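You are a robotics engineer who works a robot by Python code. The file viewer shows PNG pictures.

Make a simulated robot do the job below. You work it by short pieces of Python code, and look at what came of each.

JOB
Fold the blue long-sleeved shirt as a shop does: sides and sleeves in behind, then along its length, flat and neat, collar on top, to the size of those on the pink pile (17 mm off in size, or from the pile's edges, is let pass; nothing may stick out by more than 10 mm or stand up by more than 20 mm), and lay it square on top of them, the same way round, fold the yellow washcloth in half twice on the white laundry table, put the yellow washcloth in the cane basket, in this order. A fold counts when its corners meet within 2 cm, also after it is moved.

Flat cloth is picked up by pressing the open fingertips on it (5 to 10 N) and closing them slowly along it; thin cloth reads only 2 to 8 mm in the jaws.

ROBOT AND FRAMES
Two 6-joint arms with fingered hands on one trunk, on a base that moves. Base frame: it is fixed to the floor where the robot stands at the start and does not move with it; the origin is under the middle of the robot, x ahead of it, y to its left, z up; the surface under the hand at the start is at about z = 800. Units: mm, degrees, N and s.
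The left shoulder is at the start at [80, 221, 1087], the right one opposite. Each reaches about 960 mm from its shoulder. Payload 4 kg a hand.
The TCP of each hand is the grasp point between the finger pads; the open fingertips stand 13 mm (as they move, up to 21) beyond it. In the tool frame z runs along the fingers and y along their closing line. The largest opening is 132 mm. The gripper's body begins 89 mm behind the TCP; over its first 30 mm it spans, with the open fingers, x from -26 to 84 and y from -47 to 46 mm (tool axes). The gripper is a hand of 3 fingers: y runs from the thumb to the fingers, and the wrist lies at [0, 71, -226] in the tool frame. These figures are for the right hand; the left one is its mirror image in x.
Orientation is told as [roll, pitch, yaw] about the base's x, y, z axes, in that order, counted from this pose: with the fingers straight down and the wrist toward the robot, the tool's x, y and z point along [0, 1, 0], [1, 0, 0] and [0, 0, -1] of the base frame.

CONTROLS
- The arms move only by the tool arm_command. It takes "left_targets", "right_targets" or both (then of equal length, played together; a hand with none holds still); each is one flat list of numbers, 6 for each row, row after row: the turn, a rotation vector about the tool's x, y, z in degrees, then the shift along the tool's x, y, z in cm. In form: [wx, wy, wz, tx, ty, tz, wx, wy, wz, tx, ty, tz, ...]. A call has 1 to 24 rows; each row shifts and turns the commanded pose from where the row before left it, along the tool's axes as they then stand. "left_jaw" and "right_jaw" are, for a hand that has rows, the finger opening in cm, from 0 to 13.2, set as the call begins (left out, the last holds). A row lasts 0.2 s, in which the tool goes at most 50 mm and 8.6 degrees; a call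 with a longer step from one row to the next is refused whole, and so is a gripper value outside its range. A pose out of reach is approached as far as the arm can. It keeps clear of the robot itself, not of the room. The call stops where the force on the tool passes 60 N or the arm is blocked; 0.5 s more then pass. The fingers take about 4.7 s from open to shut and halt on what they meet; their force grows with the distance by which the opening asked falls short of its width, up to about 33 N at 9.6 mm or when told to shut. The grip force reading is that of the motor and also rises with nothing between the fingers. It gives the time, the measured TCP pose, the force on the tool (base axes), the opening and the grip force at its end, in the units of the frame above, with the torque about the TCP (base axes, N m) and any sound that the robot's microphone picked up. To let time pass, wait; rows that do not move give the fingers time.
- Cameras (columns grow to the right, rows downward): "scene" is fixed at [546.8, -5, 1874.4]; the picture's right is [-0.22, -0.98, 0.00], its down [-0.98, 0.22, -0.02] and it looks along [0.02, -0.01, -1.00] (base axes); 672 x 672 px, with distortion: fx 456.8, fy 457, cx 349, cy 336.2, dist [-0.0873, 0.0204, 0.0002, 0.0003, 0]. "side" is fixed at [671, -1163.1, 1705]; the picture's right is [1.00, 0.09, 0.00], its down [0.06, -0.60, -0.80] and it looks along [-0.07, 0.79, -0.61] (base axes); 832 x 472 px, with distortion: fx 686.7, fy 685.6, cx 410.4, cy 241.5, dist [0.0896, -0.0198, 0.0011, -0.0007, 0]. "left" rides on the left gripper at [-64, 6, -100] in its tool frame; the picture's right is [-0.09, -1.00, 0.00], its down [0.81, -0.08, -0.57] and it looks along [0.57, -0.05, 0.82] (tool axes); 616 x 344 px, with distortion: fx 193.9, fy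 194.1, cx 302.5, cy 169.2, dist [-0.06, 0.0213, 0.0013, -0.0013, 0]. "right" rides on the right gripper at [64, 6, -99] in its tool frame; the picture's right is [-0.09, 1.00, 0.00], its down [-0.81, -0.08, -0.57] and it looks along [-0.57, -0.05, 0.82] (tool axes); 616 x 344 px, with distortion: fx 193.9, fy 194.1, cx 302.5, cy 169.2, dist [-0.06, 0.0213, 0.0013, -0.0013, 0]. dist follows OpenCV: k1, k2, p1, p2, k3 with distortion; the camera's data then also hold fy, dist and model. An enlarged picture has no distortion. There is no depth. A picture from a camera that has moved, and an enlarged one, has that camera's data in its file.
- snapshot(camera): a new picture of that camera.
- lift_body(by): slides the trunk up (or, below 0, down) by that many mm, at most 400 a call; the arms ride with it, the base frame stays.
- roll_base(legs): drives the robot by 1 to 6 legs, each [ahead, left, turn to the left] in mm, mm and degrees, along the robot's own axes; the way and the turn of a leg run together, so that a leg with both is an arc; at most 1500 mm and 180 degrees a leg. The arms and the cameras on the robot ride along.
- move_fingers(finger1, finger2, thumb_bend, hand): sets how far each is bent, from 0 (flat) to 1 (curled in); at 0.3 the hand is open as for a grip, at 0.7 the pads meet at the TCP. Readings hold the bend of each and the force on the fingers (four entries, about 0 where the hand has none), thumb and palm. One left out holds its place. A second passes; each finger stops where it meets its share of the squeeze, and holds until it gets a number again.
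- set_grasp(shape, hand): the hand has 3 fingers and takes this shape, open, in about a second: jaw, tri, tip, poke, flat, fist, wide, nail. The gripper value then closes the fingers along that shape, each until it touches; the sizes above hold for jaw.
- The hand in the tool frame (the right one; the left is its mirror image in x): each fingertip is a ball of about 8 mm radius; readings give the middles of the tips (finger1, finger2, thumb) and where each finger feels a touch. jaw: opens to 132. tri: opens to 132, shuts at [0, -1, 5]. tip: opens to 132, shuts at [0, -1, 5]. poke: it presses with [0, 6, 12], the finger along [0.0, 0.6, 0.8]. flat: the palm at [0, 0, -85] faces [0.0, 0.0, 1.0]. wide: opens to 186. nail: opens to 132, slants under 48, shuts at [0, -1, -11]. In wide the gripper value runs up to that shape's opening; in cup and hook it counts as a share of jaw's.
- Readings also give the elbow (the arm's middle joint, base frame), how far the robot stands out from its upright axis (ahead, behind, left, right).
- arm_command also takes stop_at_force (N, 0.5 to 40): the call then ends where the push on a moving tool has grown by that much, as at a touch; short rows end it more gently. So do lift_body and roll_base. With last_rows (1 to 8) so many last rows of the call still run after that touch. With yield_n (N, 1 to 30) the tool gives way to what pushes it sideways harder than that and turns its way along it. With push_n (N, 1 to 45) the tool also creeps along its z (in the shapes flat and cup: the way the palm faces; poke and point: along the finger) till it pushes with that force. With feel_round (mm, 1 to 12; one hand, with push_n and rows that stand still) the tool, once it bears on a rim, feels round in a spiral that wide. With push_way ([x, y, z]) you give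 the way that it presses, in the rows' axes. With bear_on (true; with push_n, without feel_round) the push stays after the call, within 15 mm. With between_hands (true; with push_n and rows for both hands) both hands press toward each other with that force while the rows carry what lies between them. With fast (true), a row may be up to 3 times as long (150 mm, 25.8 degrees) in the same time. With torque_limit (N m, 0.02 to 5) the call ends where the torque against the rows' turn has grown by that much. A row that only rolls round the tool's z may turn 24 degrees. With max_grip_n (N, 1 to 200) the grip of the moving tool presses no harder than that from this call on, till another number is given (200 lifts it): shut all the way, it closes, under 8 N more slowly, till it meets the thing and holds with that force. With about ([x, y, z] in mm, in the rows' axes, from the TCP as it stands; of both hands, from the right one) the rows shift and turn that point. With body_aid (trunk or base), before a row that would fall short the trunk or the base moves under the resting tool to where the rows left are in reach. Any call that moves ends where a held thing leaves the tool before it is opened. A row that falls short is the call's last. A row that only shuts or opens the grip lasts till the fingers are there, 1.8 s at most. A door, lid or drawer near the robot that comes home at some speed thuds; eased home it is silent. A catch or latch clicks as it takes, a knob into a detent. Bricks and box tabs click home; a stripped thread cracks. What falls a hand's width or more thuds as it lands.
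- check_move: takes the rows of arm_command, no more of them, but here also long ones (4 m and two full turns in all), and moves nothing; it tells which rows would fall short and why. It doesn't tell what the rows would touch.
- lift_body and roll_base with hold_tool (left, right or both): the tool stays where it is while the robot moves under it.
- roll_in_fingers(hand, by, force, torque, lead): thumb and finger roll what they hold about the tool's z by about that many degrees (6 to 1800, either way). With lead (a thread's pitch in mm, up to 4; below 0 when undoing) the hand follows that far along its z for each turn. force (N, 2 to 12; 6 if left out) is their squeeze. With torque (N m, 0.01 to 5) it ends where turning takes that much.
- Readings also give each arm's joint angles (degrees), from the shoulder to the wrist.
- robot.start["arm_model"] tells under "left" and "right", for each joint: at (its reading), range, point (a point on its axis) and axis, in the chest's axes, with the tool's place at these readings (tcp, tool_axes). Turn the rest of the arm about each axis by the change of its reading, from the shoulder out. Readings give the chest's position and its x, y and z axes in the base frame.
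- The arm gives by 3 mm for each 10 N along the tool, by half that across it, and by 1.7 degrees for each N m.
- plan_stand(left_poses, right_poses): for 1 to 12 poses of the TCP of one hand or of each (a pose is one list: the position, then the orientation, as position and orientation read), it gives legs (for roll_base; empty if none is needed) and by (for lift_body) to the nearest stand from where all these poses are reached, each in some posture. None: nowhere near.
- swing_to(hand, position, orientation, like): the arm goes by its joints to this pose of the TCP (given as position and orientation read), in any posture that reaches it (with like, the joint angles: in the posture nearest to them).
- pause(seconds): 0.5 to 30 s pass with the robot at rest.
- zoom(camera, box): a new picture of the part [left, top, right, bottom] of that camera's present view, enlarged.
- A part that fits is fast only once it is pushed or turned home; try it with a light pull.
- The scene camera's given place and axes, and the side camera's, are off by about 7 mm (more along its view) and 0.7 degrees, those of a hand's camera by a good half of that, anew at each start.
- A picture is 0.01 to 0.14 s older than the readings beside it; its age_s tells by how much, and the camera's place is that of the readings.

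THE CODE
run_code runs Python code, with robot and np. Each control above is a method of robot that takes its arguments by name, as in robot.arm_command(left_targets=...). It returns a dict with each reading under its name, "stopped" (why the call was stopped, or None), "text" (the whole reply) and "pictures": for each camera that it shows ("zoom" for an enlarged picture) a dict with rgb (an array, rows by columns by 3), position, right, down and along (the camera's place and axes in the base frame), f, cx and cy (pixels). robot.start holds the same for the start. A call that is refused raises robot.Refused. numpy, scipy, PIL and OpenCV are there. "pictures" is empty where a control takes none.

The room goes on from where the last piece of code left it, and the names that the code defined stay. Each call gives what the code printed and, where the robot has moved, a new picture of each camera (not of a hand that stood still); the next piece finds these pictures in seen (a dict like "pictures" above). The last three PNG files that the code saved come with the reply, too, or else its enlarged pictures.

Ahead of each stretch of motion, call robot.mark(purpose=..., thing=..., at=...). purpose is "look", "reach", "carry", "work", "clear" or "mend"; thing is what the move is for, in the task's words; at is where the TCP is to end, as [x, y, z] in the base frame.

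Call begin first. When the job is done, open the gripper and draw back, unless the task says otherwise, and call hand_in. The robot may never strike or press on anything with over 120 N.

Request:
begin()

```text
The code runs in /workdir/runs/start0.
time_s: 0.0
left_position: [487.5, 221.1, 532.1]
left_orientation: [0.0, -57.3, 0.1]
left_wrist_force: [0.0, 0.0, 0.0]
left_moment: [0.0, 0.0, 0.0]
left_gripper_width: 131.8
left_grip_force: 0.0
left_shape: jaw
left_bend: [0.3, 0.3, 0.3]
left_finger forces: [0.1, 0.0, 0.0, 0.0, 0.0, 0.0]
left_fingertips: [[-11.9, 73.2, 4.8], [11.8, 74.3, 4.7], [-0.1, -75.0, 4.6]]
left_joint angles: [0.0, -19.5, 0.0, 114.7, 0.0, -77.8, 0.0]
left_elbow: [-9.0, 221.0, 721.0]
right_position: [263.1, -215.6, 1128.7]
right_orientation: [0.0, -0.1, 0.1]
right_wrist_force: [0.0, 0.0, 0.0]
right_moment: [0.0, 0.0, 0.0]
right_gripper_width: 131.8
right_grip_force: 0.0
right_shape: jaw
right_bend: [0.3, 0.3, 0.3]
right_finger forces: [0.0, 0.0, 0.1, 0.1, 0.0, 0.0]
right_fingertips: [[12.2, 73.9, 4.6], [-12.5, 74.0, 5.2], [0.3, -73.9, 3.9]]
right_joint angles: [-1.2, 76.0, 0.0, 131.1, -0.8, 113.1, 0.5]
right_elbow: [453.0, -213.0, 1034.0]
trunk travel left (down, up): [-340.0, 500.0]
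robot x, y, heading: [-1.2, 0.7, -0.1]
stands out: [540.0, 290.0, 290.0, 290.0]
chest position: [2.1, 0.0, 1087.1]
chest axes: [[1.0, 0.0, -0.0019], [0.0, 1.0, 0.0], [0.0019, 0.0, 1.0]]
at 0 s; pictures: scene, right, left, side
```

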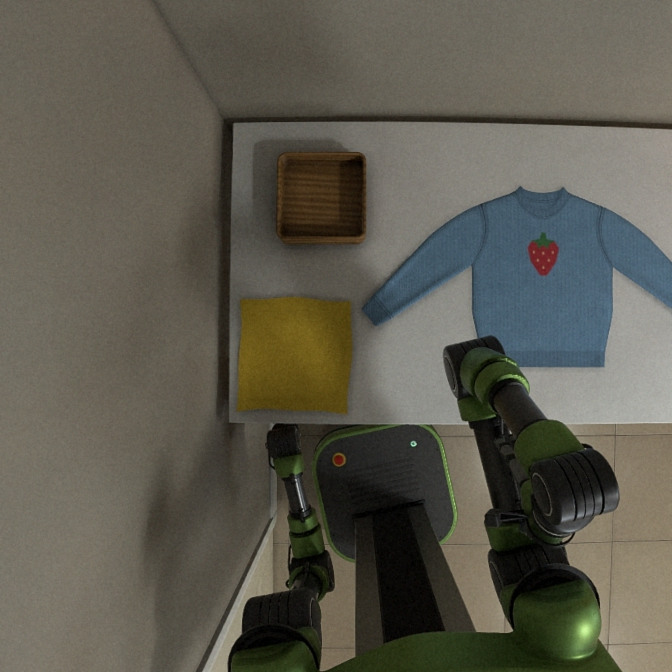

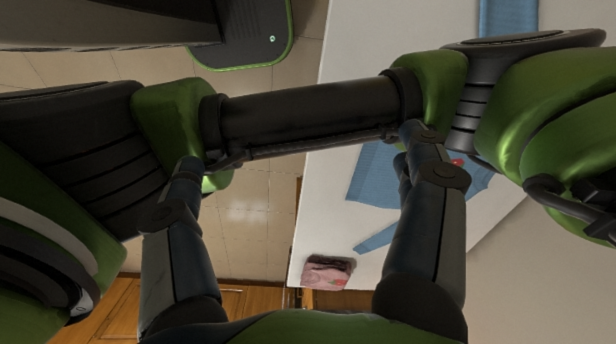

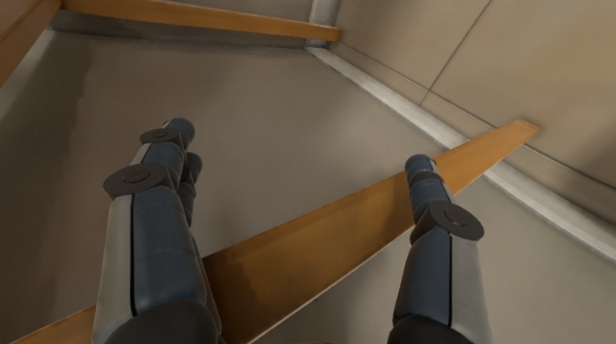

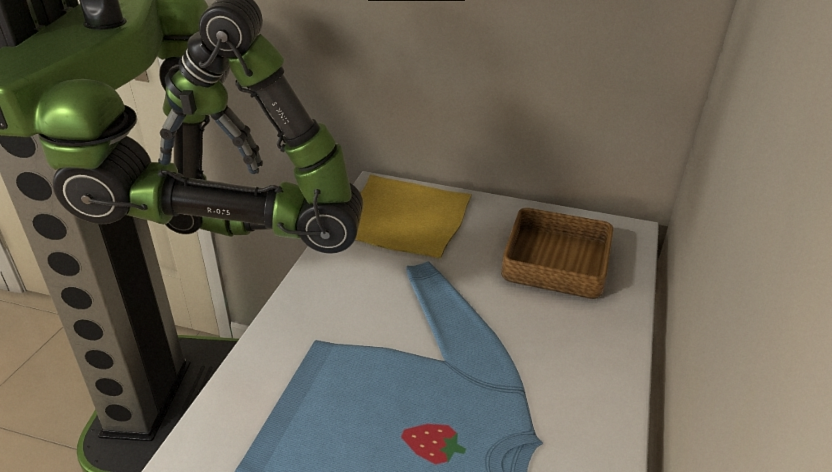

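```python
import json
s=robot.start
for k,v in s.items():
    if k not in('pictures','text'): print(k, v)
for k,p in s['pictures'].items():
    print(k,{a:(b if a!='rgb' else b.shape) for a,b in p.items()})
from PIL import Image
z=robot.zoom(camera='right',box=[270,200,420,320])
print(z.keys())
z=robot.zoom(camera='scene',box=[340,130,672,462])
```

```text
stopped None
time_s 0.0
left_position [487.5, 221.1, 532.1]
left_orientation [0.0, -57.3, 0.1]
left_wrist_force [0.0, 0.0, 0.0]
left_moment [0.0, 0.0, 0.0]
left_gripper_width 131.8
left_grip_force 0.0
left_shape jaw
left_bend [0.3, 0.3, 0.3]
left_finger forces [0.1, 0.0, 0.0, 0.0, 0.0, 0.0]
left_fingertips [[-11.9, 73.2, 4.8], [11.8, 74.3, 4.7], [-0.1, -75.0, 4.6]]
left_joint angles [0.0, -19.5, 0.0, 114.7, 0.0, -77.8, 0.0]
left_elbow [-9.0, 221.0, 721.0]
right_position [263.1, -215.6, 1128.7]
right_orientation [0.0, -0.1, 0.1]
right_wrist_force [0.0, 0.0, 0.0]
right_moment [0.0, 0.0, 0.0]
right_gripper_width 131.8
right_grip_force 0.0
right_shape jaw
right_bend [0.3, 0.3, 0.3]
right_finger forces [0.0, 0.0, 0.1, 0.1, 0.0, 0.0]
right_fingertips [[12.2, 73.9, 4.6], [-12.5, 74.0, 5.2], [0.3, -73.9, 3.9]]
right_joint angles [-1.2, 76.0, 0.0, 131.1, -0.8, 113.1, 0.5]
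right_elbow [453.0, -213.0, 1034.0]
trunk travel left (down, up) [-340.0, 500.0]
robot x, y, heading [-1.2, 0.7, -0.1]
stands out [540.0, 290.0, 290.0, 290.0]
chest position [2.1, 0.0, 1087.1]
chest axes [[1.0, 0.0, -0.0019], [0.0, 1.0, 0.0], [0.0019, 0.0, 1.0]]
arm_model {'left': {'at': [0.02, -19.51, 0.0, 114.7, -0.02, -77.83, 0.05], 'range': [[-107.0, 107.0], [-66.0, 124.0], [0.0, 0.0], [2.0, 147.0], [-164.0, 164.0], [-115.0, 115.0], [-172.0, 172.0]], 'point': [[77.7, 220.8, 103.9], [77.9, 220.8, 0.3], [40.5, 220.8, -105.8], [-10.9, 220.8, -366.0], [101.6, 220.8, -393.7], [333.2, 220.9, -372.2], [354.2, 220.9, -439.0]], 'axis': [[-0.0019, 0.0, 1.0], [0.0004, -1.0, 0.0], [0.0, 0.0, 0.0], [0.0004, -1.0, 0.0], [-0.9957, -0.0004, -0.0924], [0.0004, -1.0, -0.0004], [-0.3003, -0.0005, 0.9538]], 'slides': [False, False, False, False, False, False, False], 'tcp': [485.4, 221.1, -553.1], 'tool_axes': [[-0.0012, 1.0, 0.0001], [0.5376, 0.0005, 0.8432], [0.8432, 0.0011, -0.5376]]}, 'right': {'at': [-1.17, 76.05, 0.0, 131.12, -0.81, 113.08, 0.52], 'range': [[-107.0, 107.0], [-66.0, 124.0], [0.0, 0.0], [2.0, 147.0], [-164.0, 164.0], [-115.0, 115.0], [-172.0, 172.0]], 'point': [[77.7, -220.9, 103.9], [77.9, -220.9, 0.3], [187.1, -218.6, -26.6], [451.0, -213.2, -52.6], [434.6, -213.6, 62.1], [328.0, -215.8, 268.8], [283.3, -215.8, 214.9]], 'axis': [[0.0019, 0.0, -1.0], [0.0204, -0.9998, 0.0], [0.0, 0.0, 0.0], [0.0204, -0.9998, 0.0], [-0.4583, -0.0093, 0.8887], [0.0079, -0.9999, -0.0064], [-0.638, -0.0001, -0.77]], 'slides': [False, False, False, False, False, False, False], 'tcp': [258.7, -215.7, 42.7], 'tool_axes': [[-0.0009, 1.0, 0.0006], [1.0, 0.0009, 0.0062], [0.0062, 0.0007, -1.0]]}}
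scene {'position': array([ 546.8,   -5. , 1874.4]), 'right': array([-0.216 , -0.9764,  0.0034]), 'down': array([-0.9763,  0.2159, -0.0165]), 'along': array([ 0.0154, -0.0069, -0.9999]), 'f': 456.8, 'cx': 349.0, 'cy': 336.2, 'fy': 457.0, 'dist': array([-0.0873,  0.0204,  0.0002,  0.0003,  0.    ]), 'model': 'radial', 'age_s': 0.095, 'rgb': (672, 672, 3)}
right {'position': array([ 268.9, -150.8, 1229. ]), 'right': array([ 0.9959, -0.0912,  0.0013]), 'down': array([-0.0755, -0.8162,  0.573 ]), 'along': array([-0.0512, -0.5706, -0.8196]), 'f': 193.9, 'cx': 302.5, 'cy': 169.2, 'fy': 194.1, 'dist': array([-0.06  ,  0.0213,  0.0013, -0.0013,  0.    ]), 'model': 'radial', 'age_s': 0.096, 'rgb': (344, 616, 3)}
left {'position': array([408. , 158.1, 590.1]), 'right': array([-0.5392, -0.0921, -0.8372]), 'down': array([-0.526 ,  0.8131,  0.2494]), 'along': array([ 0.6577,  0.5748, -0.4868]), 'f': 193.9, 'cx': 302.5, 'cy': 169.2, 'fy': 194.1, 'dist': array([-0.06  ,  0.0213,  0.0013, -0.0013,  0.    ]), 'model': 'radial', 'age_s': 0.089, 'rgb': (344, 616, 3)}
side {'position': array([  671. , -1163.1,  1705. ]), 'right': array([0.9956, 0.0941, 0.    ]), 'down': array([ 0.0571, -0.6037, -0.7952]), 'along': array([-0.0748,  0.7917, -0.6064]), 'f': 686.7, 'cx': 410.4, 'cy': 241.5, 'fy': 685.6, 'dist': array([ 0.0896, -0.0198,  0.0011, -0.0007,  0.    ]), 'model': 'radial', 'age_s': 0.097, 'rgb': (472, 832, 3)}
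dict_keys(['stopped', 'text', '2.76 times; it has an f, cx and cy of its own', 'pictures'])
at 0 s; pictures: 002_zoom.png, 003_zoom.png
```

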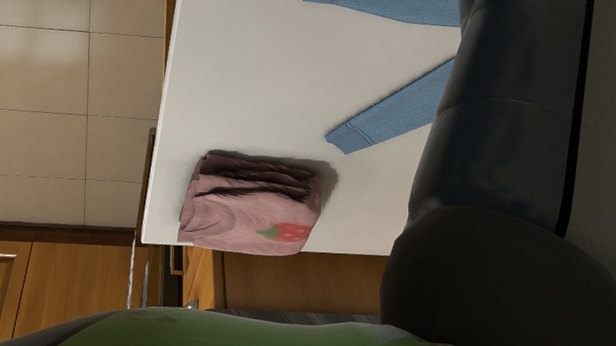

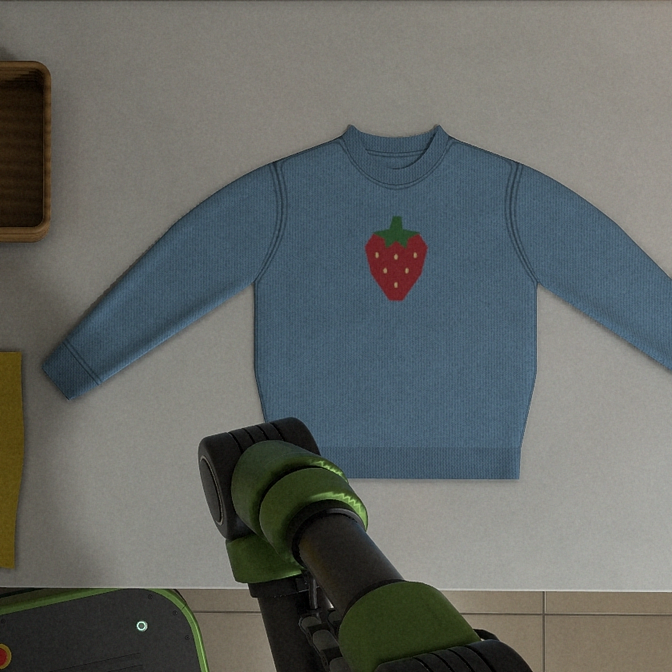

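```python
import cv2, numpy as np
from PIL import Image, ImageDraw
from scipy.spatial.transform import Rotation as Rot
np.set_printoptions(precision=1,suppress=True,linewidth=150)
def camR(p): 
    R=np.array([p['right'],p['down'],p['along']],float)
    U,_,Vt=np.linalg.svd(R); return U@Vt
def camK(p): return np.array([[p['f'],0,p['cx']],[0,p.get('fy',p['f']),p['cy']],[0,0,1.]])
def camD(p): return np.array(p['dist'],float) if p.get('dist') is not None else np.zeros(5)
def proj(p,X):
    X=np.atleast_2d(np.array(X,float)); Xc=(X-p['position'])@camR(p).T
    x=Xc[:,0]/Xc[:,2]; y=Xc[:,1]/Xc[:,2]; k1,k2,p1,p2,k3=camD(p)
    r2=x*x+y*y; d=1+k1*r2+k2*r2*r2+k3*r2**3
    xd=x*d+2*p1*x*y+p2*(r2+2*x*x); yd=y*d+p1*(r2+2*y*y)+2*p2*x*y
    K=camK(p); out=np.c_[K[0,0]*xd+K[0,2],K[1,1]*yd+K[1,2]]
    out[(Xc[:,2]<=1)|(r2>6)]=-1e4
    return out
def ray(p,uv):
    uv=np.array(uv,float).reshape(-1,1,2)
    n=cv2.undistortPointsIter(uv,camK(p),camD(p),None,None,(3,100,1e-9)).reshape(-1,2)
    d=np.c_[n,np.ones(len(n))]@camR(p); return d/np.linalg.norm(d,axis=1)[:,None]
def hit(p,uv,z):
    d=ray(p,uv); t=(z-p['position'][2])/d[:,2]; return p['position']+d*t[:,None]
def tri(obs):
    A=np.zeros((3,3));b=np.zeros(3)
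    for p,uv in obs:
        d=ray(p,[uv])[0]; M=np.eye(3)-np.outer(d,d); A+=M;b+=M@p['position']
    X=np.linalg.solve(A,b)
    return X,[np.linalg.norm(np.cross(X-p['position'],ray(p,[uv])[0])) for p,uv in obs]
P0=robot.start['pictures']
print('table corners scene', hit(P0['scene'],[[233,123],[229,422],[671,128],[671,424]],800))
print('table corners side', hit(P0['side'],[[658,222],[366,173],[647,470],[143,470]],800))
for a,b in [([233,123],[658,222]),([229,422],[366,173]),([240,299],[471,194]),([349,300],[441,257]),([347,413],[358,243]),([376,325],[407,266]),([520,186],[542,443]),([543,275],[402,435])]:
    print(a,b,tri([(P0['scene'],a),(P0['side'],b)]))
zr=robot.zoom(camera='right',box=[290,245,370,300])['pictures']['zoom']
print({a:(b if a!='rgb' else b.shape) for a,b in zr.items()})
print(hit(P0['right'],[[286,286],[302,287],[350,284],[352,250]],800))
```

```text
table corners scene [[1129.6  150.9  800. ]
 [ 426.6  308.5  800. ]
 [ 900.3 -917.2  800. ]
 [ 182.1 -738.2  800. ]]
table corners side [[1103.2  142.5  800. ]
 [ 422.4  289.4  800. ]
 [ 964.1 -508.9  800. ]
 [ 215.9 -578.3  800. ]]
[233, 123] [658, 222] (array([1115.6,  149.4,  801.2]), [np.float64(11.719275688258193), np.float64(11.71927568825824)])
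[229, 422] [366, 173] (array([421.7, 312.3, 785.7]), [np.float64(3.2771046978620233), np.float64(3.2771046978619593)])
[240, 299] [471, 194] (array([695.1, 218.8, 802.1]), [np.float64(9.512213031058199), np.float64(9.512213031058064)])
[349, 300] [441, 257] (array([637.5, -31.7, 803.5]), [np.float64(8.771638192113768), np.float64(8.771638192114033)])
[347, 413] [358, 243] (array([412.9,  34. , 777.8]), [np.float64(27.868190269879992), np.float64(27.868190269880017)])
[376, 325] [407, 266] (array([568.4, -80.1, 812.5]), [np.float64(6.6837510235068605), np.float64(6.6837510235069795)])
[520, 186] [542, 443] (array([ 817.2, -487.7,  815.4]), [np.float64(7.391536409854226), np.float64(7.391536409854488)])
[543, 275] [402, 435] (array([ 600.1, -493.7,  812.9]), [np.float64(5.431753215773775), np.float64(5.4317532157734)])
{'position': array([ 268.9, -150.8, 1229. ]), 'right': array([ 1. , -0.1,  0. ]), 'down': array([-0.1, -0.8,  0.6]), 'along': array([-0.1, -0.6, -0.8]), 'f': 1160.1, 'cx': 137.7, 'cy': -456.7, 'age_s': 0.096, 'rgb': (346, 616, 3)}
[[  101.3 -1122.8   800. ]
 [  176.9 -1140.5   800. ]
 [  407.5 -1134.6   800. ]
 [  398.7  -847.4   800. ]]
at 0 s; pictures: 004_zoom.png
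```

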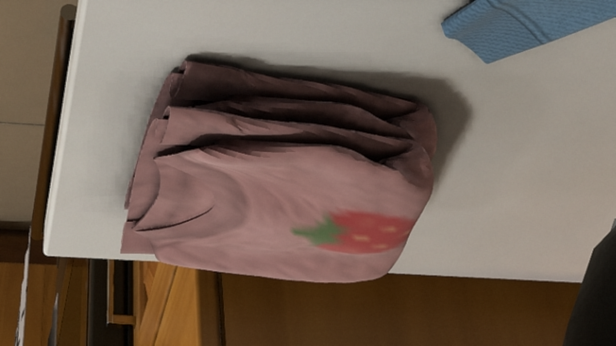

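```python
TH=-13.2
def Rz(a):
    a=np.radians(a); return np.array([[np.cos(a),-np.sin(a),0],[np.sin(a),np.cos(a),0],[0,0,1.]])
RT=Rz(TH)
def T2B(p): return np.array(p,float)@RT.T
def B2T(p): return np.array(p,float)@RT
def ortho(p,X0,X1,Y0,Y1,z=800,s=1.0,grid=50,gain=1.3,name=None):
    # picture: up=+X, left=+Y (table frame)
    H=int((X1-X0)*s);W=int((Y1-Y0)*s)
    xs=X1-(np.arange(H)+.5)/s; ys=Y1-(np.arange(W)+.5)/s
    XX,YY=np.meshgrid(xs,ys,indexing='ij')
    pts=T2B(np.c_[XX.ravel(),YY.ravel(),np.full(XX.size,z)])
    uv=proj(p,pts).reshape(H,W,2).astype(np.float32)
    im=cv2.remap(np.ascontiguousarray(p['rgb']),uv[...,0],uv[...,1],cv2.INTER_CUBIC)
    im=np.clip(im.astype(float)*gain,0,255).astype(np.uint8)
    if grid:
        ov=im.copy()
        for x in range(int(np.ceil(X0/grid))*grid,int(X1)+1,grid):
            r=int((X1-x)*s); cv2.line(ov,(0,r),(W,r),(255,255,255),1)
        for y in range(int(np.ceil(Y0/grid))*grid,int(Y1)+1,grid):
            c=int((Y1-y)*s); cv2.line(ov,(c,0),(c,H),(255,255,255),1)
        im=cv2.addWeighted(im,.75,ov,.25,0)
        for x in range(int(np.ceil(X0/grid))*grid,int(X1)+1,grid):
            cv2.putText(im,str(x),(2,int((X1-x)*s)+4),0,.4,(255,255,0),1,cv2.LINE_AA)
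        for i,y in enumerate(range(int(np.ceil(Y0/grid))*grid,int(Y1)+1,grid)):
            cv2.putText(im,str(y),(int((Y1-y)*s)-16,12+(12*(i%2) if grid*s<45 else 0)),0,.4,(255,255,0),1,cv2.LINE_AA)
    if name: Image.fromarray(im).save(name)
    return im
ortho(P0['scene'],300,1100,-800,450,s=1.0,name='o_scene.png')
ortho(P0['right'],300,1100,-1250,-100,s=1.0,name='o_right.png',gain=1.1)
ortho(zr,300,750,-1250,-700,s=2.0,name='o_pile.png',gain=1.1);
```

```text
at 0 s; pictures: o_scene.png, o_right.png, o_pile.png
```

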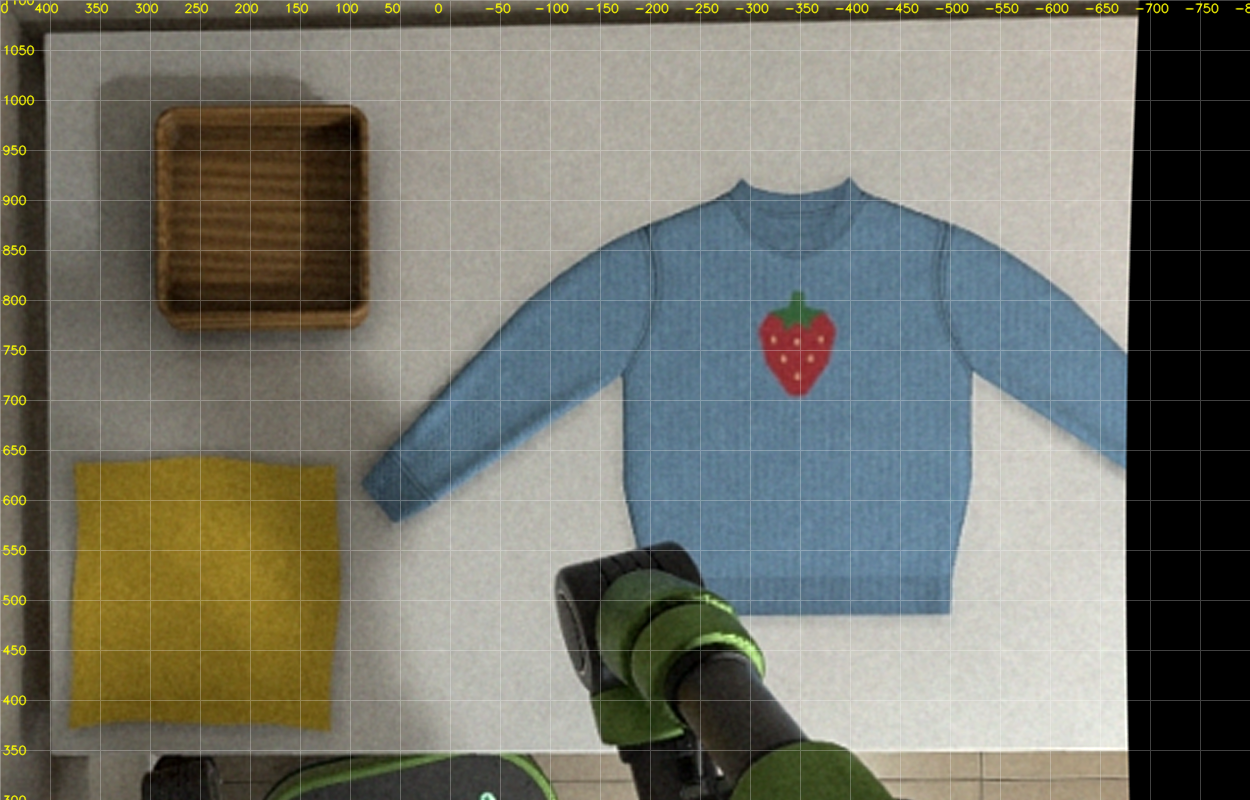

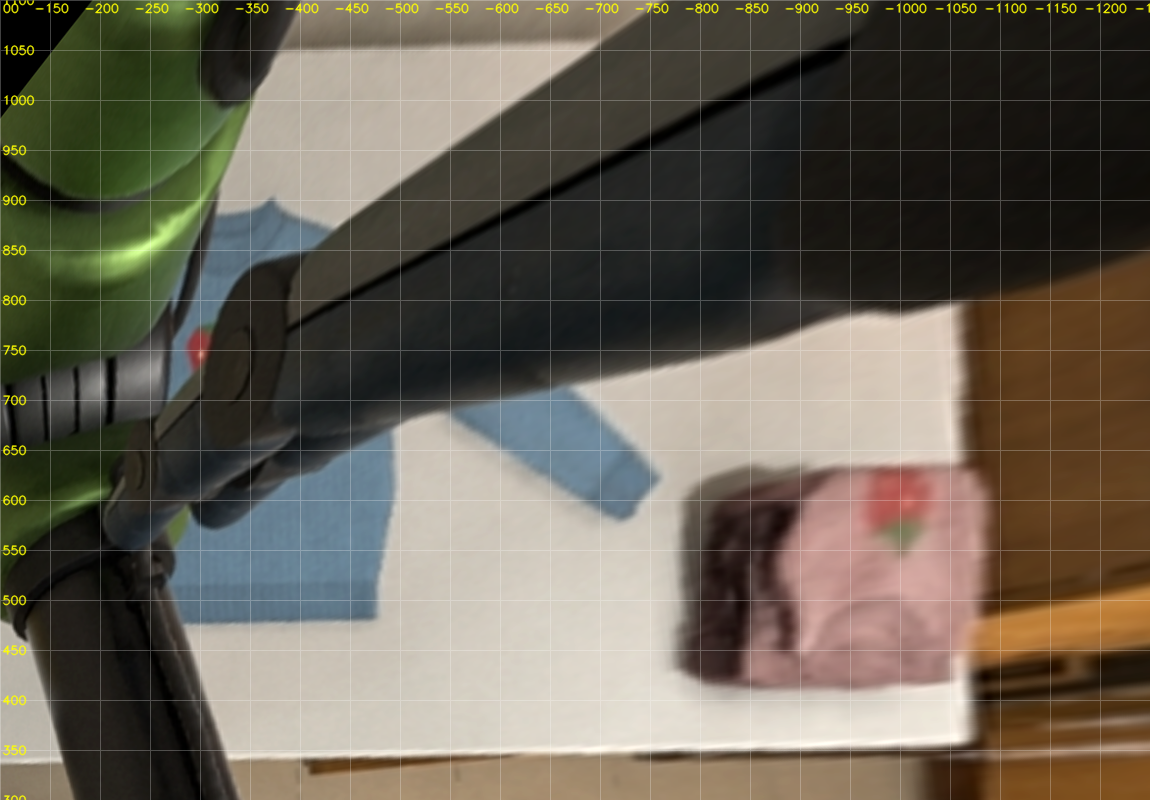

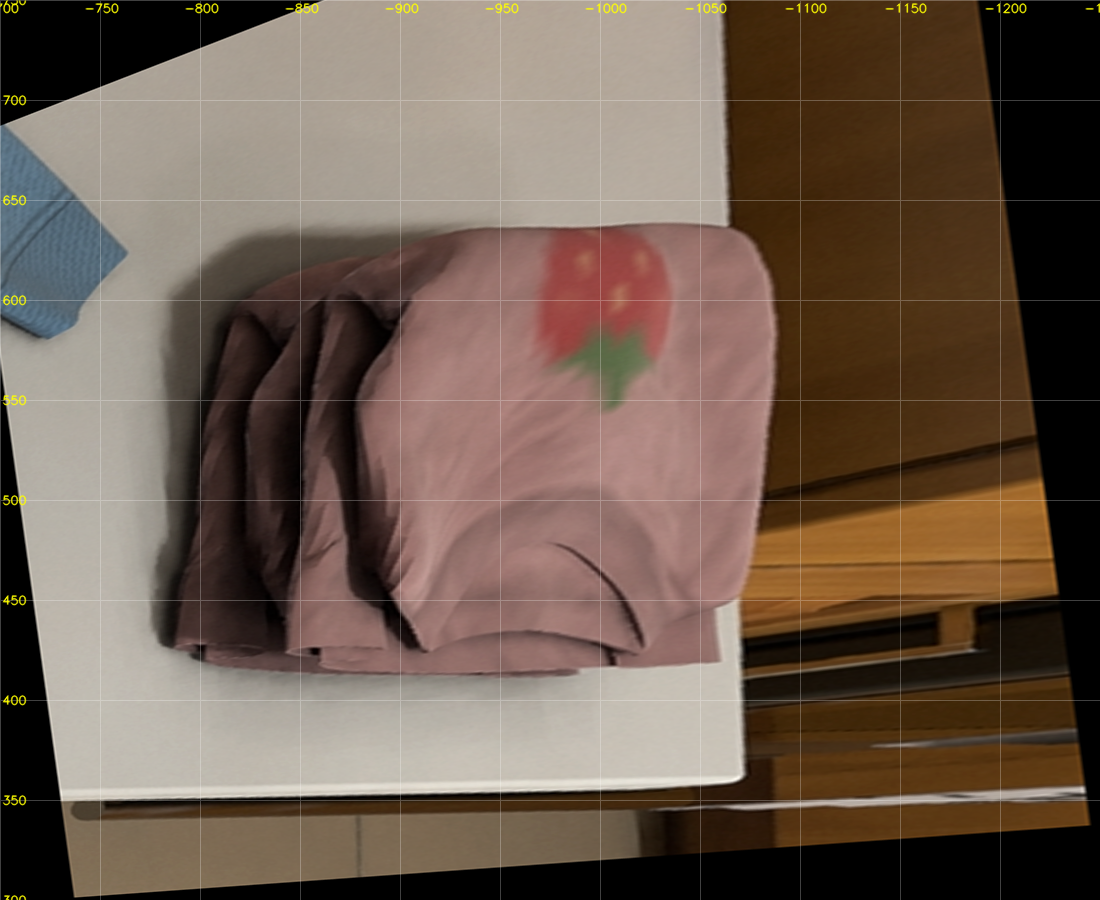

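```python
import time, os
print(os.cpu_count())
from scipy.optimize import least_squares
AM=robot.start['arm_model']
JI=[0,1,3,4,5,6]
def _rot(ax,a):
    ax=np.array(ax,float);ax/=np.linalg.norm(ax);K=np.array([[0,-ax[2],ax[1]],[ax[2],0,-ax[0]],[-ax[1],ax[0],0]])
    return np.eye(3)+np.sin(a)*K+(1-np.cos(a))*K@K
def fk(h,q):
    m=AM[h];R=np.eye(3);t=np.zeros(3);pts=[]
    for k,j in enumerate(JI):
        p=np.array(m['point'][j]);pts.append(R@p+t)
        r=_rot(m['axis'][j],np.radians(q[k]-m['at'][j]))
        t=t+R@(p-r@p);R=R@r
    A=np.array(m['tool_axes']).T;U,_,Vt=np.linalg.svd(A)
    return R@np.array(m['tcp'])+t,R@(U@Vt),np.array(pts)
LIM=np.array([AM['left']['range'][j] for j in JI])
R0=np.array([[0,1,0],[1,0,0],[0,0,-1.]]).T
def rpy2R(o): return Rot.from_euler('xyz',o,degrees=True).as_matrix()@R0
def R2rpy(R): return Rot.from_matrix(R@R0.T).as_euler('xyz',degrees=True)
def ik(h,p,R,q0):
    def f(q):
        pp,RR,_=fk(h,q); return np.r_[pp-p,200*Rot.from_matrix(RR@R.T).as_rotvec()]
    r=least_squares(f,np.clip(q0,LIM[:,0]+.1,LIM[:,1]-.1),bounds=(LIM[:,0],LIM[:,1]),max_nfev=40,xtol=1e-5,ftol=1e-6)
    return r.x,np.linalg.norm(r.fun)
print(rpy2R(robot.start['left_orientation']).T, AM['left']['tool_axes'])
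for h in('left','right'):
    p,R,pts=fk(h,np.zeros(6)); print(h,p,'\n',R.T.round(2).tolist(),'\n',pts)
robot.zoom(camera='side',box=[0,0,420,472])
robot.zoom(camera='side',box=[120,20,320,200])
robot.zoom(camera='side',box=[280,230,580,472]);
```

```text
2
[[-0.   1.  -0. ]
 [ 0.5  0.   0.8]
 [ 0.8  0.  -0.5]] [[-0.0012, 1.0, 0.0001], [0.5376, 0.0005, 0.8432], [0.8432, 0.0011, -0.5376]]
left [ 170.5  220.8 -934.8] 
 [[0.0, 1.0, -0.0], [0.76, 0.0, 0.64], [0.64, -0.0, -0.76]] 
 [[  77.7  220.8  103.9]
 [  77.9  220.8    0.3]
 [ 116.5  220.8 -374.6]
 [  78.8  220.8 -484.2]
 [  79.2  220.8 -716.8]
 [  79.3  220.8 -786.8]]
right [ 170.5 -220.8 -934.9] 
 [[0.0, 1.0, 0.0], [0.76, -0.0, 0.64], [0.64, 0.0, -0.76]] 
 [[  77.7 -220.9  103.9]
 [  77.9 -220.9    0.3]
 [ 116.5 -220.8 -374.6]
 [  78.7 -220.9 -484.2]
 [  79.2 -220.9 -716.7]
 [  79.3 -220.9 -786.8]]
at 0 s; pictures: 005_zoom.png, 006_zoom.png, 007_zoom.png
```

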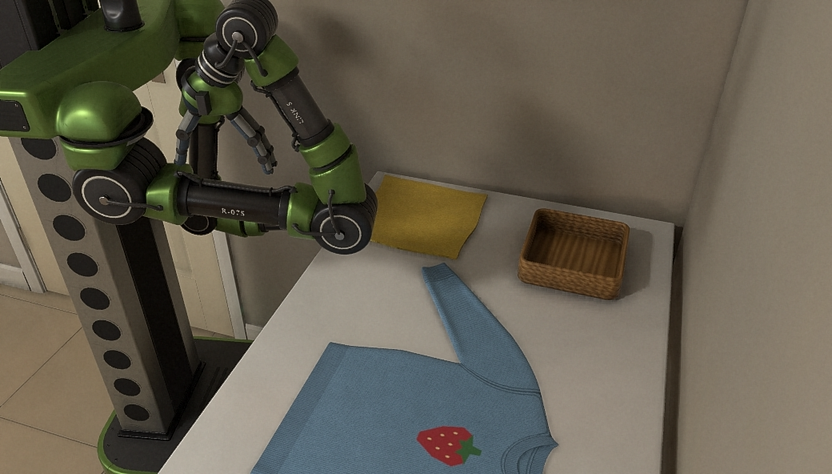

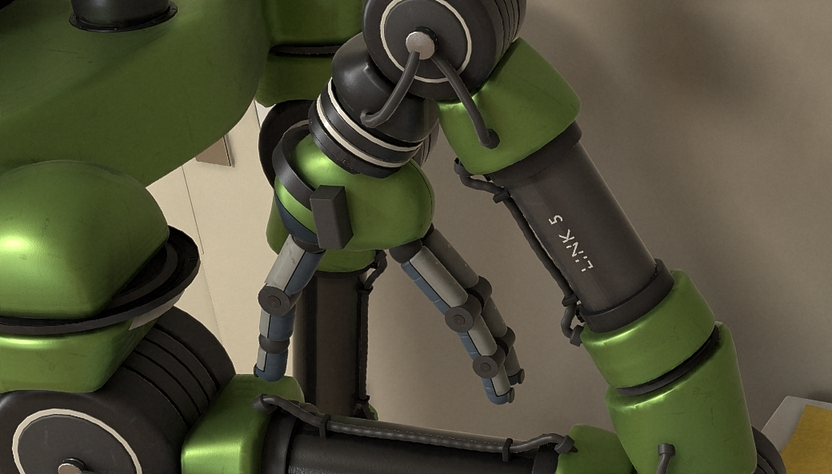

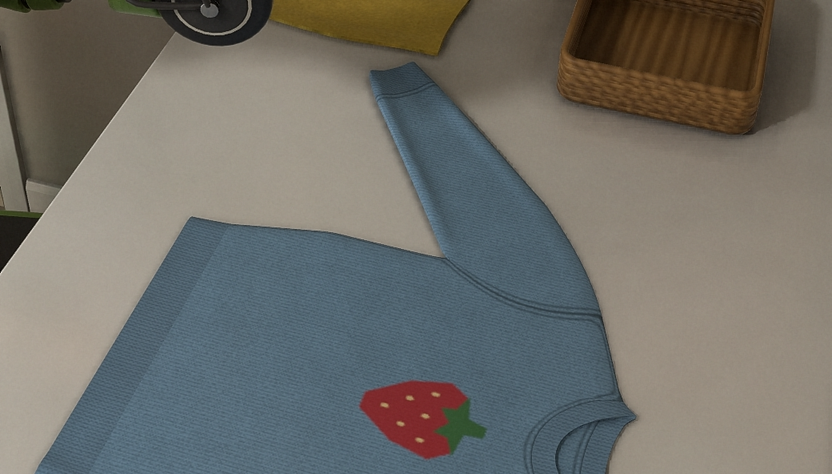

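```python
def Rt(yaw,tilt=0,lean=0):
    # table-frame tool rotation: yaw = direction thumb->fingers; tilt: tool z leans to +y (thumb below); lean: tool z leans to +x
    return Rz(yaw)@R0@_rot([1,0,0],np.radians(-tilt))@_rot([0,1,0],np.radians(lean))
print(Rt(90,45).T.round(2).tolist())
def wristsol(h,p,R):
    # all closed-form solutions in the chest frame
    sy=220.85 if h=='left' else -220.85
    p0,R00,pts=FK0[h]; Rw=R@R00.T
    w=p-Rw@(p0-pts[4]); out=[]
    d=w-np.array([77.8,sy,0.3]); yaw=np.arctan2(d[1],d[0]); r=np.hypot(d[0],d[1])
    a=np.array([38.6,-374.9]); b=np.array([-37.3,-342.2]); la,lb=np.linalg.norm(a),np.linalg.norm(b)
    D=np.hypot(r,d[2]); c=(D*D-la*la-lb*lb)/(2*la*lb)
    if abs(c)>1: return out
    ang=lambda v:np.arctan2(v[0],-v[1])
    q4=np.arccos(c)-(ang(b)-ang(a))
    rot=lambda v,t:np.array([v[0]*np.cos(t)-v[1]*np.sin(t),v[0]*np.sin(t)+v[1]*np.cos(t)])
    q2=ang(np.array([r,d[2]]))-ang(a+rot(b,q4))
    R3=Rz(np.degrees(yaw))@_rot([0,-1,0],q2+q4); M=R3.T@Rw
    e=Rot.from_matrix(M).as_euler('ZYZ',degrees=True)
    wrap=lambda x:(x+180)%360-180
    for (A,B,C) in((e[0],e[1],e[2]),(e[0]+180,-e[1],e[2]+180)):
        out.append(np.array([np.degrees(yaw)*(1 if h=='left' else -1),np.degrees(q2),np.degrees(q4),wrap(A),-B,wrap(C)]))
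    return out
FK0={h:fk(h,np.zeros(6)) for h in('left','right')}
for h in('left','right'):
    q=np.array([20,30,60,40,-50,70.]);p,R,_=fk(h,q);print(h,wristsol(h,p,R))
```

```text
[[-1.0, 0.0, 0.0], [0.0, 0.71, 0.71], [0.0, 0.71, -0.71]]
left [array([ 20. ,  30. ,  60. ,  40.2, -49.9,  69.8]), array([  20. ,   30. ,   60. , -139.8,   49.9, -110.2])]
right [array([ 20. ,  30. ,  60. , -40.2, -49.9, -69.8]), array([ 20. ,  30. ,  60. , 139.8,  49.9, 110.2])]
at 0 s; pictures: none, as the robot has not moved
```

```python
def sols(h,p,R):
    o=wristsol(h,p,R)
    if h=='right':
        for q in o: q[3]*=-1;q[5]*=-1
    return o
def margin(q): return np.min(np.minimum(q-LIM[:,0],LIM[:,1]-q))
def evalpose(h,stand,p,R):
    X,Y,hd,cz=stand; Rc=Rz(hd); c=np.array([X,Y,cz])
    S=sols(h,Rc.T@(np.array(p,float)-c),Rc.T@R)
    if not S: return None
    res=[]
    for q in S:
        pts=fk(h,q)[2]@Rc.T+c
        res.append((margin(q),q,pts))
    return res
def show(stand,poses):
    for n,h,p,R in poses:
        r=evalpose(h,stand,p,R)
        if r is None: print(n,h,'UNREACH');continue
        print(n,h,'elbow',r[0][2][2].round(),*['| m%.0f %s'%(m,q.round()) for m,q,_ in r])
poses=[('pinch','left',(875,-255,810),Rt(90)),('pinch','right',(510,-255,810),Rt(90)),
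('end','left',(800,-520,815),Rt(90,45)),('end','right',(435,-520,815),Rt(90,45)),
('endv','left',(800,-520,815),Rt(90,0)),('endv','right',(435,-520,815),Rt(90,0))]
for st in[(150,-380,0,1350),(150,-300,-15,1350),(100,-300,-20,1300)]:
    print(st);show(st,poses)
    show(st[:3]+(1580,),[('hi','left',(800,-80,1430),Rt(90,t)) for t in(0,45,90)]+[('hi','right',(435,-80,1430),Rt(90,t)) for t in(0,45,90)])
```

```text
(150, -380, 0, 1350)
pinch left elbow [ 558. -172. 1169.] | m16 [ -2.  55.  18.  42. -76.  81.] | m16 [  -2.   55.   18. -138.   76.  -99.]
pinch right elbow [ 318. -469. 1009.] | m-17 [ -56.   19.   81.  -29. -132.  -48.] | m-17 [-56.  19.  81. 151. 132. 132.]
end left UNREACH
end right elbow [  95. -582.  998.] | m14 [   8.  -27.  127.    5. -101.  -97.] | m-11 [   8.  -27.  127. -175.  101.   83.]
endv left elbow [ 506. -300. 1138.] | m28 [-27.  50.  30.  39. -65. 104.] | m23 [ -27.   50.   30. -141.   65.  -76.]
endv right elbow [ 161. -650.  983.] | m-10 [ -36.  -19.  124.  -39. -125.  -72.] | m-10 [-36. -19. 124. 141. 125. 108.]
hi left elbow [ 558.  -73. 1420.] | m-18 [  15.   59.   81.   59. -133.  120.] | m-18 [  15.   59.   81. -121.  133.  -60.]
hi left elbow [ 557. -177. 1397.] | m-26 [  -3.   55.   86.   -8. -141.   87.] | m-26 [ -3.  55.  86. 172. 141. -93.]
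hi left elbow [ 507. -230. 1337.] | m-6 [ -14.   44.   81.  -60. -121.   69.] | m-6 [ -14.   44.   81.  120.  121. -111.]
hi right elbow [ 345. -268. 1447.] | m-50 [ -71.   63.   70.  -57. -165.  -71.] | m-50 [-71.  63.  70. 123. 165. 109.]
hi right elbow [ 359. -342. 1340.] | m-37 [ -63.   45.  112.    5. -152.  -23.] | m-37 [ -63.   45.  112. -175.  152.  157.]
hi right elbow [ 311. -483. 1232.] | m13 [ -55.   17.  131.   27. -102.  -18.] | m10 [ -55.   17.  131. -153.  102.  162.]
(150, -300, -15, 1350)
pinch left elbow [ 536. -140. 1073.] | m30 [  8.  37.  53.  40. -85.  96.] | m24 [   8.   37.   53. -140.   85.  -84.]
pinch right elbow [ 270. -430. 1003.] | m-12 [ -61.   17.   85.  -35. -127.  -59.] | m-12 [-61.  17.  85. 145. 127. 121.]
end left UNREACH
end right elbow [ 114. -514.  978.] | m9 [   5.  -15.  119.    5. -106. -109.] | m-11 [   5.  -15.  119. -175.  106.   71.]
endv left elbow [ 517. -262. 1100.] | m42 [-18.  42.  44.  36. -66. 115.] | m20 [ -18.   42.   44. -144.   66.  -65.]
endv right elbow [ 112. -551.  978.] | m1 [ -32.  -15.  122.  -42. -114.  -88.] | m1 [-32. -15. 122. 138. 114.  92.]
hi left elbow [ 597.  -48. 1381.] | m-21 [  26.   52.   97.   65. -136.  134.] | m-21 [  26.   52.   97. -115.  136.  -46.]
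hi left elbow [ 590. -156. 1369.] | m-34 [   6.   50.   98.   -9. -149.   91.] | m-34 [  6.  50.  98. 171. 149. -89.]
hi left elbow [ 531. -202. 1313.] | m-13 [  -6.   39.   90.  -65. -128.   67.] | m-13 [  -6.   39.   90.  115.  128. -113.]
hi right elbow [ 322. -231. 1417.] | m-48 [ -78.   59.   82.  -80. -163. -101.] | m-48 [-78.  59.  82. 100. 163.  79.]
hi right elbow [ 342. -311. 1331.] | m-41 [ -67.   43.  117.    7. -156.  -31.] | m-41 [ -67.   43.  117. -173.  156.  149.]
hi right elbow [ 274. -444. 1230.] | m8 [ -55.   16.  132.   37. -107.  -25.] | m8 [ -55.   16.  132. -143.  107.  155.]
(100, -300, -20, 1300)
pinch left elbow [ 533. -149. 1055.] | m27 [ 14.  43.  50.  40. -88.  96.] | m24 [  14.   43.   50. -140.   88.  -84.]
pinch right elbow [ 251. -405.  981.] | m-12 [ -60.   26.   79.  -38. -127.  -67.] | m-12 [-60.  26.  79. 142. 127. 113.]
end left UNREACH
end right elbow [ 118. -540.  924.] | m1 [  -4.   -3.  116.    5. -114. -104.] | m-11 [  -4.   -3.  116. -175.  114.   76.]
endv left elbow [ 506. -273. 1072.] | m42 [-11.  47.  44.  36. -71. 115.] | m20 [ -11.   47.   44. -144.   71.  -65.]
endv right elbow [ 121. -529.  924.] | m-3 [ -34.   -2.  118.  -45. -118.  -98.] | m-3 [-34.  -2. 118. 135. 118.  82.]
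hi left elbow [ 574.  -55. 1400.] | m-19 [  31.   56.   88.   61. -134.  127.] | m-19 [  31.   56.   88. -119.  134.  -53.]
hi left elbow [ 569. -160. 1386.] | m-29 [  13.   53.   91.   -8. -144.   91.] | m-29 [ 13.  53.  91. 172. 144. -89.]
hi left elbow [ 516. -210. 1331.] | m-10 [   1.   43.   83.  -62. -125.   70.] | m-10 [   1.   43.   83.  118.  125. -110.]
hi right elbow [ 288. -239. 1444.] | m-42 [ -77.   63.   71.  -63. -157.  -88.] | m-42 [-77.  63.  71. 117. 157.  92.]
hi right elbow [ 306. -322. 1349.] | m-35 [ -66.   46.  108.    7. -150.  -38.] | m-35 [ -66.   46.  108. -173.  150.  142.]
hi right elbow [ 243. -436. 1246.] | m10 [ -54.   22.  122.   41. -105.  -31.] | m10 [ -54.   22.  122. -139.  105.  149.]
at 0 s; pictures: none, as the robot has not moved
```

```python
print('column foot',B2T(tri([(P0['scene'],(421,503)),(P0['side'],(152,436))])[0]),tri([(P0['scene'],(421,503)),(P0['side'],(152,436))]))
WOFF={h:FK0[h][1].T@(FK0[h][2][4]-FK0[h][0]) for h in('left','right')}
FAX={h:FK0[h][1].T@np.array([0,0,-1.]) for h in('left','right')}
print(WOFF,FAX)
def fast(h,X,Y,hd,cz,p,R):
    # vectorised margins (deg) over stands; table frame
    a=np.radians(hd);sy=220.85 if h=='left' else -220.85
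    sx=X+77.8*np.cos(a)-sy*np.sin(a);sY=Y+77.8*np.sin(a)+sy*np.cos(a)
    w=np.array(p,float)+R@WOFF[h];f=R@FAX[h]
    dx,dy,dz=w[0]-sx,w[1]-sY,w[2]-cz;r=np.hypot(dx,dy);yaw=np.arctan2(dy,dx)
    la,lb=376.9,344.2;aa,ab=np.arctan2(38.6,374.9),np.arctan2(-37.3,342.2)
    c=(r*r+dz*dz-la*la-lb*lb)/(2*la*lb);ok=np.abs(c)<1;e=np.arccos(np.clip(c,-1,1))
    q4=e-(ab-aa);q2=np.arctan2(r,-dz)-np.arctan2(lb*np.sin(e),la+lb*np.cos(e))-aa
    t=q2+q4;fa=np.stack([np.sin(t)*np.cos(yaw),np.sin(t)*np.sin(yaw),-np.cos(t)],-1)
    q6=np.degrees(np.arccos(np.clip(fa@f,-1,1)))
    y=(np.degrees(yaw-a)+180)%360-180
    m=np.minimum.reduce([107-np.abs(y),np.degrees(q2)+66,147-np.degrees(q4),np.degrees(q4)-20,115-q6,q6-5,(r-120)/3])
    ez=cz-la*np.cos(q2+aa)
    m=np.minimum(m,(ez-880)/3)
    return np.where(ok,m,-99)
G=np.meshgrid(np.arange(-50,281,30),np.arange(-750,101,50),np.arange(-40,41,10),indexing='ij')
CZ=np.arange(1200,1586,35)
def best(keyframes,n=4,G=G):
    # each keyframe: list of (hand,p,[R options]); own trunk height for each keyframe
    tot=[];czs=[]
    for kf in keyframes:
        M=[]
        for cz in CZ:
            M.append(np.minimum.reduce([np.maximum.reduce([fast(h,G[0],G[1],G[2],cz,p,R) for R in Rs]) for h,p,Rs in kf]))
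        M=np.array(M);tot.append(M.max(0));czs.append(CZ[M.argmax(0)])
    T=np.minimum.reduce(tot)
    for i in np.argsort(-T.ravel())[:n]:
        print('  m%.0f'%T.ravel()[i],[int(g.ravel()[i]) for g in G],[int(c.ravel()[i]) for c in czs],[int(t.ravel()[i]) for t in tot])
for far,near in(('left','right'),('right','left')):
  for yf in(90,-90):
    for yn in(90,-90):
        sf,sn=np.sign(yf),np.sign(yn)
        TL=(-60,-40,-20,0,20,40,60)
        kfs=[[(far,(875,-255,810),[Rt(yf)]),(near,(510,-255,810),[Rt(yn)])],
             [(far,(815,-80,1400),[Rt(yf,t) for t in TL]),(near,(450,-80,1400),[Rt(yn,t) for t in TL])],
             [(far,(815,-520,815),[Rt(yf,35*sf)]),(near,(450,-520,815),[Rt(yn,35*sn)])]]
        print(far,yf,yn);best(kfs,2)
```

```text
column foot [ -32.8 -150.   265.2] (array([ -66.2, -138.6,  265.2]), [np.float64(4.1447862002603495), np.float64(4.144786200260455)])
{'left': array([   0. ,   70.7, -225.6]), 'right': array([  -0. ,   70.7, -225.7])} {'left': array([ 0. , -0.6,  0.8]), 'right': array([-0. , -0.6,  0.8])}
left 90 90
  m3 [280, -150, -40] [1585, 1200, 1305] [24, 2, 3]
  m2 [250, -150, -40] [1550, 1200, 1305] [22, 5, 1]
left 90 -90
  m16 [250, -400, -30] [1515, 1200, 1515] [31, 16, 16]
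  m15 [280, -400, -40] [1515, 1200, 1550] [23, 14, 17]
left -90 90
  m-1 [220, -550, -20] [1305, 1585, 1410] [0, 1, 1]
  m-2 [280, -550, -40] [1305, 1585, 1515] [-1, 0, 2]
left -90 -90
  m13 [220, -750, 0] [1200, 1305, 1410] [20, 22, 13]
  m12 [280, -700, -20] [1305, 1200, 1515] [16, 12, 12]
right 90 90
  m4 [280, -200, 30] [1550, 1200, 1305] [29, 4, 5]
  m2 [250, -200, 30] [1515, 1235, 1305] [25, 1, 2]
right 90 -90
  m-4 [280, -600, 40] [1305, 1585, 1550] [1, 0, -3]
  m-4 [220, -550, 40] [1305, 1585, 1480] [4, -2, -4]
right -90 90
  m21 [280, -450, 20] [1445, 1200, 1515] [21, 34, 21]
  m21 [250, -450, 20] [1445, 1200, 1480] [21, 32, 21]
right -90 -90
  m6 [280, -750, 40] [1270, 1235, 1550] [5, 21, 5]
  m5 [250, -700, 40] [1305, 1200, 1550] [17, 24, 4]
at 0 s; pictures: none, as the robot has not moved
```

```python
def armgeo(h,X,Y,hd,cz,p,R):
    a=np.radians(hd);sy=220.85 if h=='left' else -220.85
    sx=X+77.8*np.cos(a)-sy*np.sin(a);sY=Y+77.8*np.sin(a)+sy*np.cos(a)
    p=np.array(p,float);w=p+R@WOFF[h];f=R@FAX[h]
    dx,dy,dz=w[0]-sx,w[1]-sY,w[2]-cz;r=np.hypot(dx,dy);yaw=np.arctan2(dy,dx)
    la,lb=376.9,344.2;aa,ab=np.arctan2(38.6,374.9),np.arctan2(-37.3,342.2)
    c=(r*r+dz*dz-la*la-lb*lb)/(2*la*lb);ok=np.abs(c)<1;e=np.arccos(np.clip(c,-1,1))
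    q4=e-(ab-aa);q2=np.arctan2(r,-dz)-np.arctan2(lb*np.sin(e),la+lb*np.cos(e))-aa
    dirv=lambda t:np.stack([np.sin(t)*np.cos(yaw),np.sin(t)*np.sin(yaw),-np.cos(t)],-1)
    fa=dirv(q2+q4);q6=np.degrees(np.arccos(np.clip(fa@f,-1,1)))
    y=(np.degrees(yaw-a)+180)%360-180
    S=np.stack([sx,sY,cz+0*sx],-1);E=S+la*dirv(q2+aa)
    m=np.minimum.reduce([107-np.abs(y),np.degrees(q2)+66,124-np.degrees(q2),147-np.degrees(q4),np.degrees(q4)-15,115-q6,q6-3,(r-100)/3,(E[...,2]-920)/3])
    m=np.where(ok,m,-99)
    B=lambda v:np.broadcast_to(v,S.shape)
    F=w-232*fa;hc=p+R@np.array([0,0,-115.]);cam=p+R@np.array([-64 if h=='left' else 64,6,-100.])
    sph=[(S+(E-S)*t,52) for t in(0,.25,.5,.75,1)]+[(F,50),((F+w)/2,42),(B(w),52),(B((w+hc)/2),45),(B(hc),48),(B(cam),28),(B(p+R@np.array([0,0,-50.])),38)]
    return m,sph
def clear(sa,sb):
    d=1e9
    for a,ra in sa:
        for b,rb in sb: d=np.minimum(d,np.linalg.norm(a-b,axis=-1)-ra-rb)
    return d
def standok(X,Y,hd):
    a=np.radians(hd);mx=-1e9
    for x,y in((-60,80),(-60,-80),(-270,80),(-270,-80)): mx=np.maximum(mx,X+x*np.cos(a)-y*np.sin(a))
    return (mx<347-70)&(Y>-740)&(Y<60)
def sheet(sph,X0,X1,Ys,ztop):
    d=1e9
    for c,r in sph[:7]:
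        q=np.stack([np.clip(c[...,0],X0,X1),0*c[...,0]+Ys,np.minimum(c[...,2],ztop)],-1)
        d=np.minimum(d,np.linalg.norm(c-q,axis=-1)-r-40)
    return d
g=np.meshgrid(np.arange(50,351,50),np.arange(-725,51,50),np.arange(-75,76,15),np.arange(1200,1586,55),indexing='ij')
ok=standok(g[0],g[1],g[2]);GG=[a[ok].astype(float) for a in g];print(len(GG[0]))
def pathscore(far,near,yf,yn,way):
    T=np.full(len(GG[0]),99.);ch=[]
    for (Xn,Y,z,tls) in way:
        Ms=[];cs=[]
        A={t:armgeo(far,*GG,(Xn+365,Y,z),Rt(yf,t*np.sign(yf))) for t in tls}
        Bn={t:armgeo(near,*GG,(Xn,Y,z),Rt(yn,t*np.sign(yn))) for t in tls}
        sa={t:np.minimum(A[t][0],sheet(A[t][1],Xn-20,Xn+400,Y,z)/2+10) for t in tls};sb={t:np.minimum(Bn[t][0],sheet(Bn[t][1],Xn-20,Xn+400,Y,z)/2+10) for t in tls}
        for t1 in tls:
            for t2 in tls:
                Ms.append(np.minimum.reduce([sa[t1],sb[t2],clear(A[t1][1],Bn[t2][1])/3]));cs.append((t1,t2))
        Ms=np.array(Ms);T=np.minimum(T,Ms.max(0));ch.append(np.array(cs)[Ms.argmax(0)])
    return T,ch
t0=time.time()
TL=(-50,0,45,80)
way=[(510,-255,810,(0,)),(470,-80,1340,TL),(470,-340,1070,TL),(470,-590,815,(35,))]
for far,near in(('left','right'),('right','left')):
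  for yf in(90,-90):
    for yn in(90,-90):
        T,ch=pathscore(far,near,yf,yn,way)
        for i in np.argsort(-T)[:2]: print(far,yf,yn,'m%.0f'%T[i],[int(a[i]) for a in GG],[c[i].tolist() for c in ch])
print(time.time()-t0)
```

```text
6912
left 90 90 m-13 [200, -575, 0, 1310] [[0, 0], [80, 80], [-50, 80], [35, 35]]
left 90 90 m-14 [150, -575, 0, 1255] [[0, 0], [80, 45], [-50, 80], [35, 35]]
left 90 -90 m-7 [300, -575, -15, 1530] [[0, 0], [80, 80], [80, 80], [35, 35]]
left 90 -90 m-7 [200, -525, -75, 1420] [[0, 0], [80, 80], [80, 0], [35, 35]]
left -90 90 m-11 [150, -325, -75, 1310] [[0, 0], [45, 80], [45, -50], [35, 35]]
left -90 90 m-11 [150, -375, -75, 1365] [[0, 0], [45, 80], [45, -50], [35, 35]]
left -90 -90 m-3 [150, -525, -75, 1310] [[0, 0], [45, 80], [45, 0], [35, 35]]
left -90 -90 m-3 [100, -475, -75, 1310] [[0, 0], [45, 80], [45, -50], [35, 35]]
right 90 90 m-3 [250, -425, 45, 1475] [[0, 0], [80, -50], [80, -50], [35, 35]]
right 90 90 m-3 [200, -375, 30, 1420] [[0, 0], [80, -50], [80, -50], [35, 35]]
right 90 -90 m-6 [200, -625, 75, 1365] [[0, 0], [80, 0], [80, 0], [35, 35]]
right 90 -90 m-9 [200, -575, 75, 1365] [[0, 0], [80, 0], [80, 0], [35, 35]]
right -90 90 m11 [200, -375, 15, 1420] [[0, 0], [0, -50], [45, -50], [35, 35]]
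right -90 90 m5 [300, -375, 15, 1475] [[0, 0], [0, -50], [45, -50], [35, 35]]
right -90 -90 m5 [200, -675, 75, 1420] [[0, 0], [45, 80], [0, 80], [35, 35]]
right -90 -90 m4 [200, -725, 75, 1420] [[0, 0], [45, 80], [0, 80], [35, 35]]
6.710839748382568
at 0 s; pictures: none, as the robot has not moved
```

```python
g=np.meshgrid(np.arange(125,301,25),np.arange(-475,-274,25),np.arange(0,41,5),np.arange(1340,1541,40),indexing='ij')
ok=standok(g[0],g[1],g[2]);GG=[a[ok].astype(float) for a in g];print(len(GG[0]))
TL=(-60,-45,-30,0,25,45)
way=[(510,-255,810,(0,)),(500,-170,1080,TL),(480,-80,1340,TL),(480,-220,1220,TL),(480,-350,1070,TL),(480,-480,930,(-30,0,25,45)),(480,-590,815,(35,)),(480,-360,812,(0,)),(480,-440,820,(35,))]
T,ch=pathscore('right','left',-90,90,way)
for i in np.argsort(-T)[:8]: print('m%.0f'%T[i],[int(a[i]) for a in GG],[c[i].tolist() for c in ch])
print('leg',B2T(hit(P0['left'],[[530,130],[338,34]],0)))
```

```text
3618
m-1 [150, -400, 20, 1380] [[0, 0], [0, -60], [25, -60], [25, -60], [45, -60], [25, -30], [35, 35], [0, 0], [35, 35]]
m-2 [175, -400, 25, 1420] [[0, 0], [-30, -60], [0, -60], [25, -60], [45, -60], [25, -30], [35, 35], [0, 0], [35, 35]]
m-2 [125, -425, 30, 1380] [[0, 0], [0, -60], [0, -60], [25, -60], [45, -60], [25, -30], [35, 35], [0, 0], [35, 35]]
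m-2 [150, -425, 35, 1420] [[0, 0], [-30, -60], [0, -60], [25, -60], [45, -60], [25, -30], [35, 35], [0, 0], [35, 35]]
m-2 [150, -425, 30, 1420] [[0, 0], [-30, -60], [0, -60], [25, -60], [25, -60], [25, -30], [35, 35], [0, 0], [35, 35]]
m-3 [200, -375, 20, 1420] [[0, 0], [-30, -60], [25, -60], [25, -60], [45, -60], [25, -30], [35, 35], [0, 0], [35, 35]]
m-3 [200, -375, 15, 1420] [[0, 0], [-30, -60], [25, -60], [25, -60], [45, -60], [25, -30], [35, 35], [0, 0], [35, 35]]
m-3 [175, -400, 15, 1380] [[0, 0], [0, -60], [25, -60], [25, -60], [45, -60], [25, -30], [35, 35], [0, 0], [35, 35]]
leg [[ 375.3  361.4    0. ]
 [1015.9  381.2    0. ]]
at 0 s; pictures: none, as the robot has not moved
```

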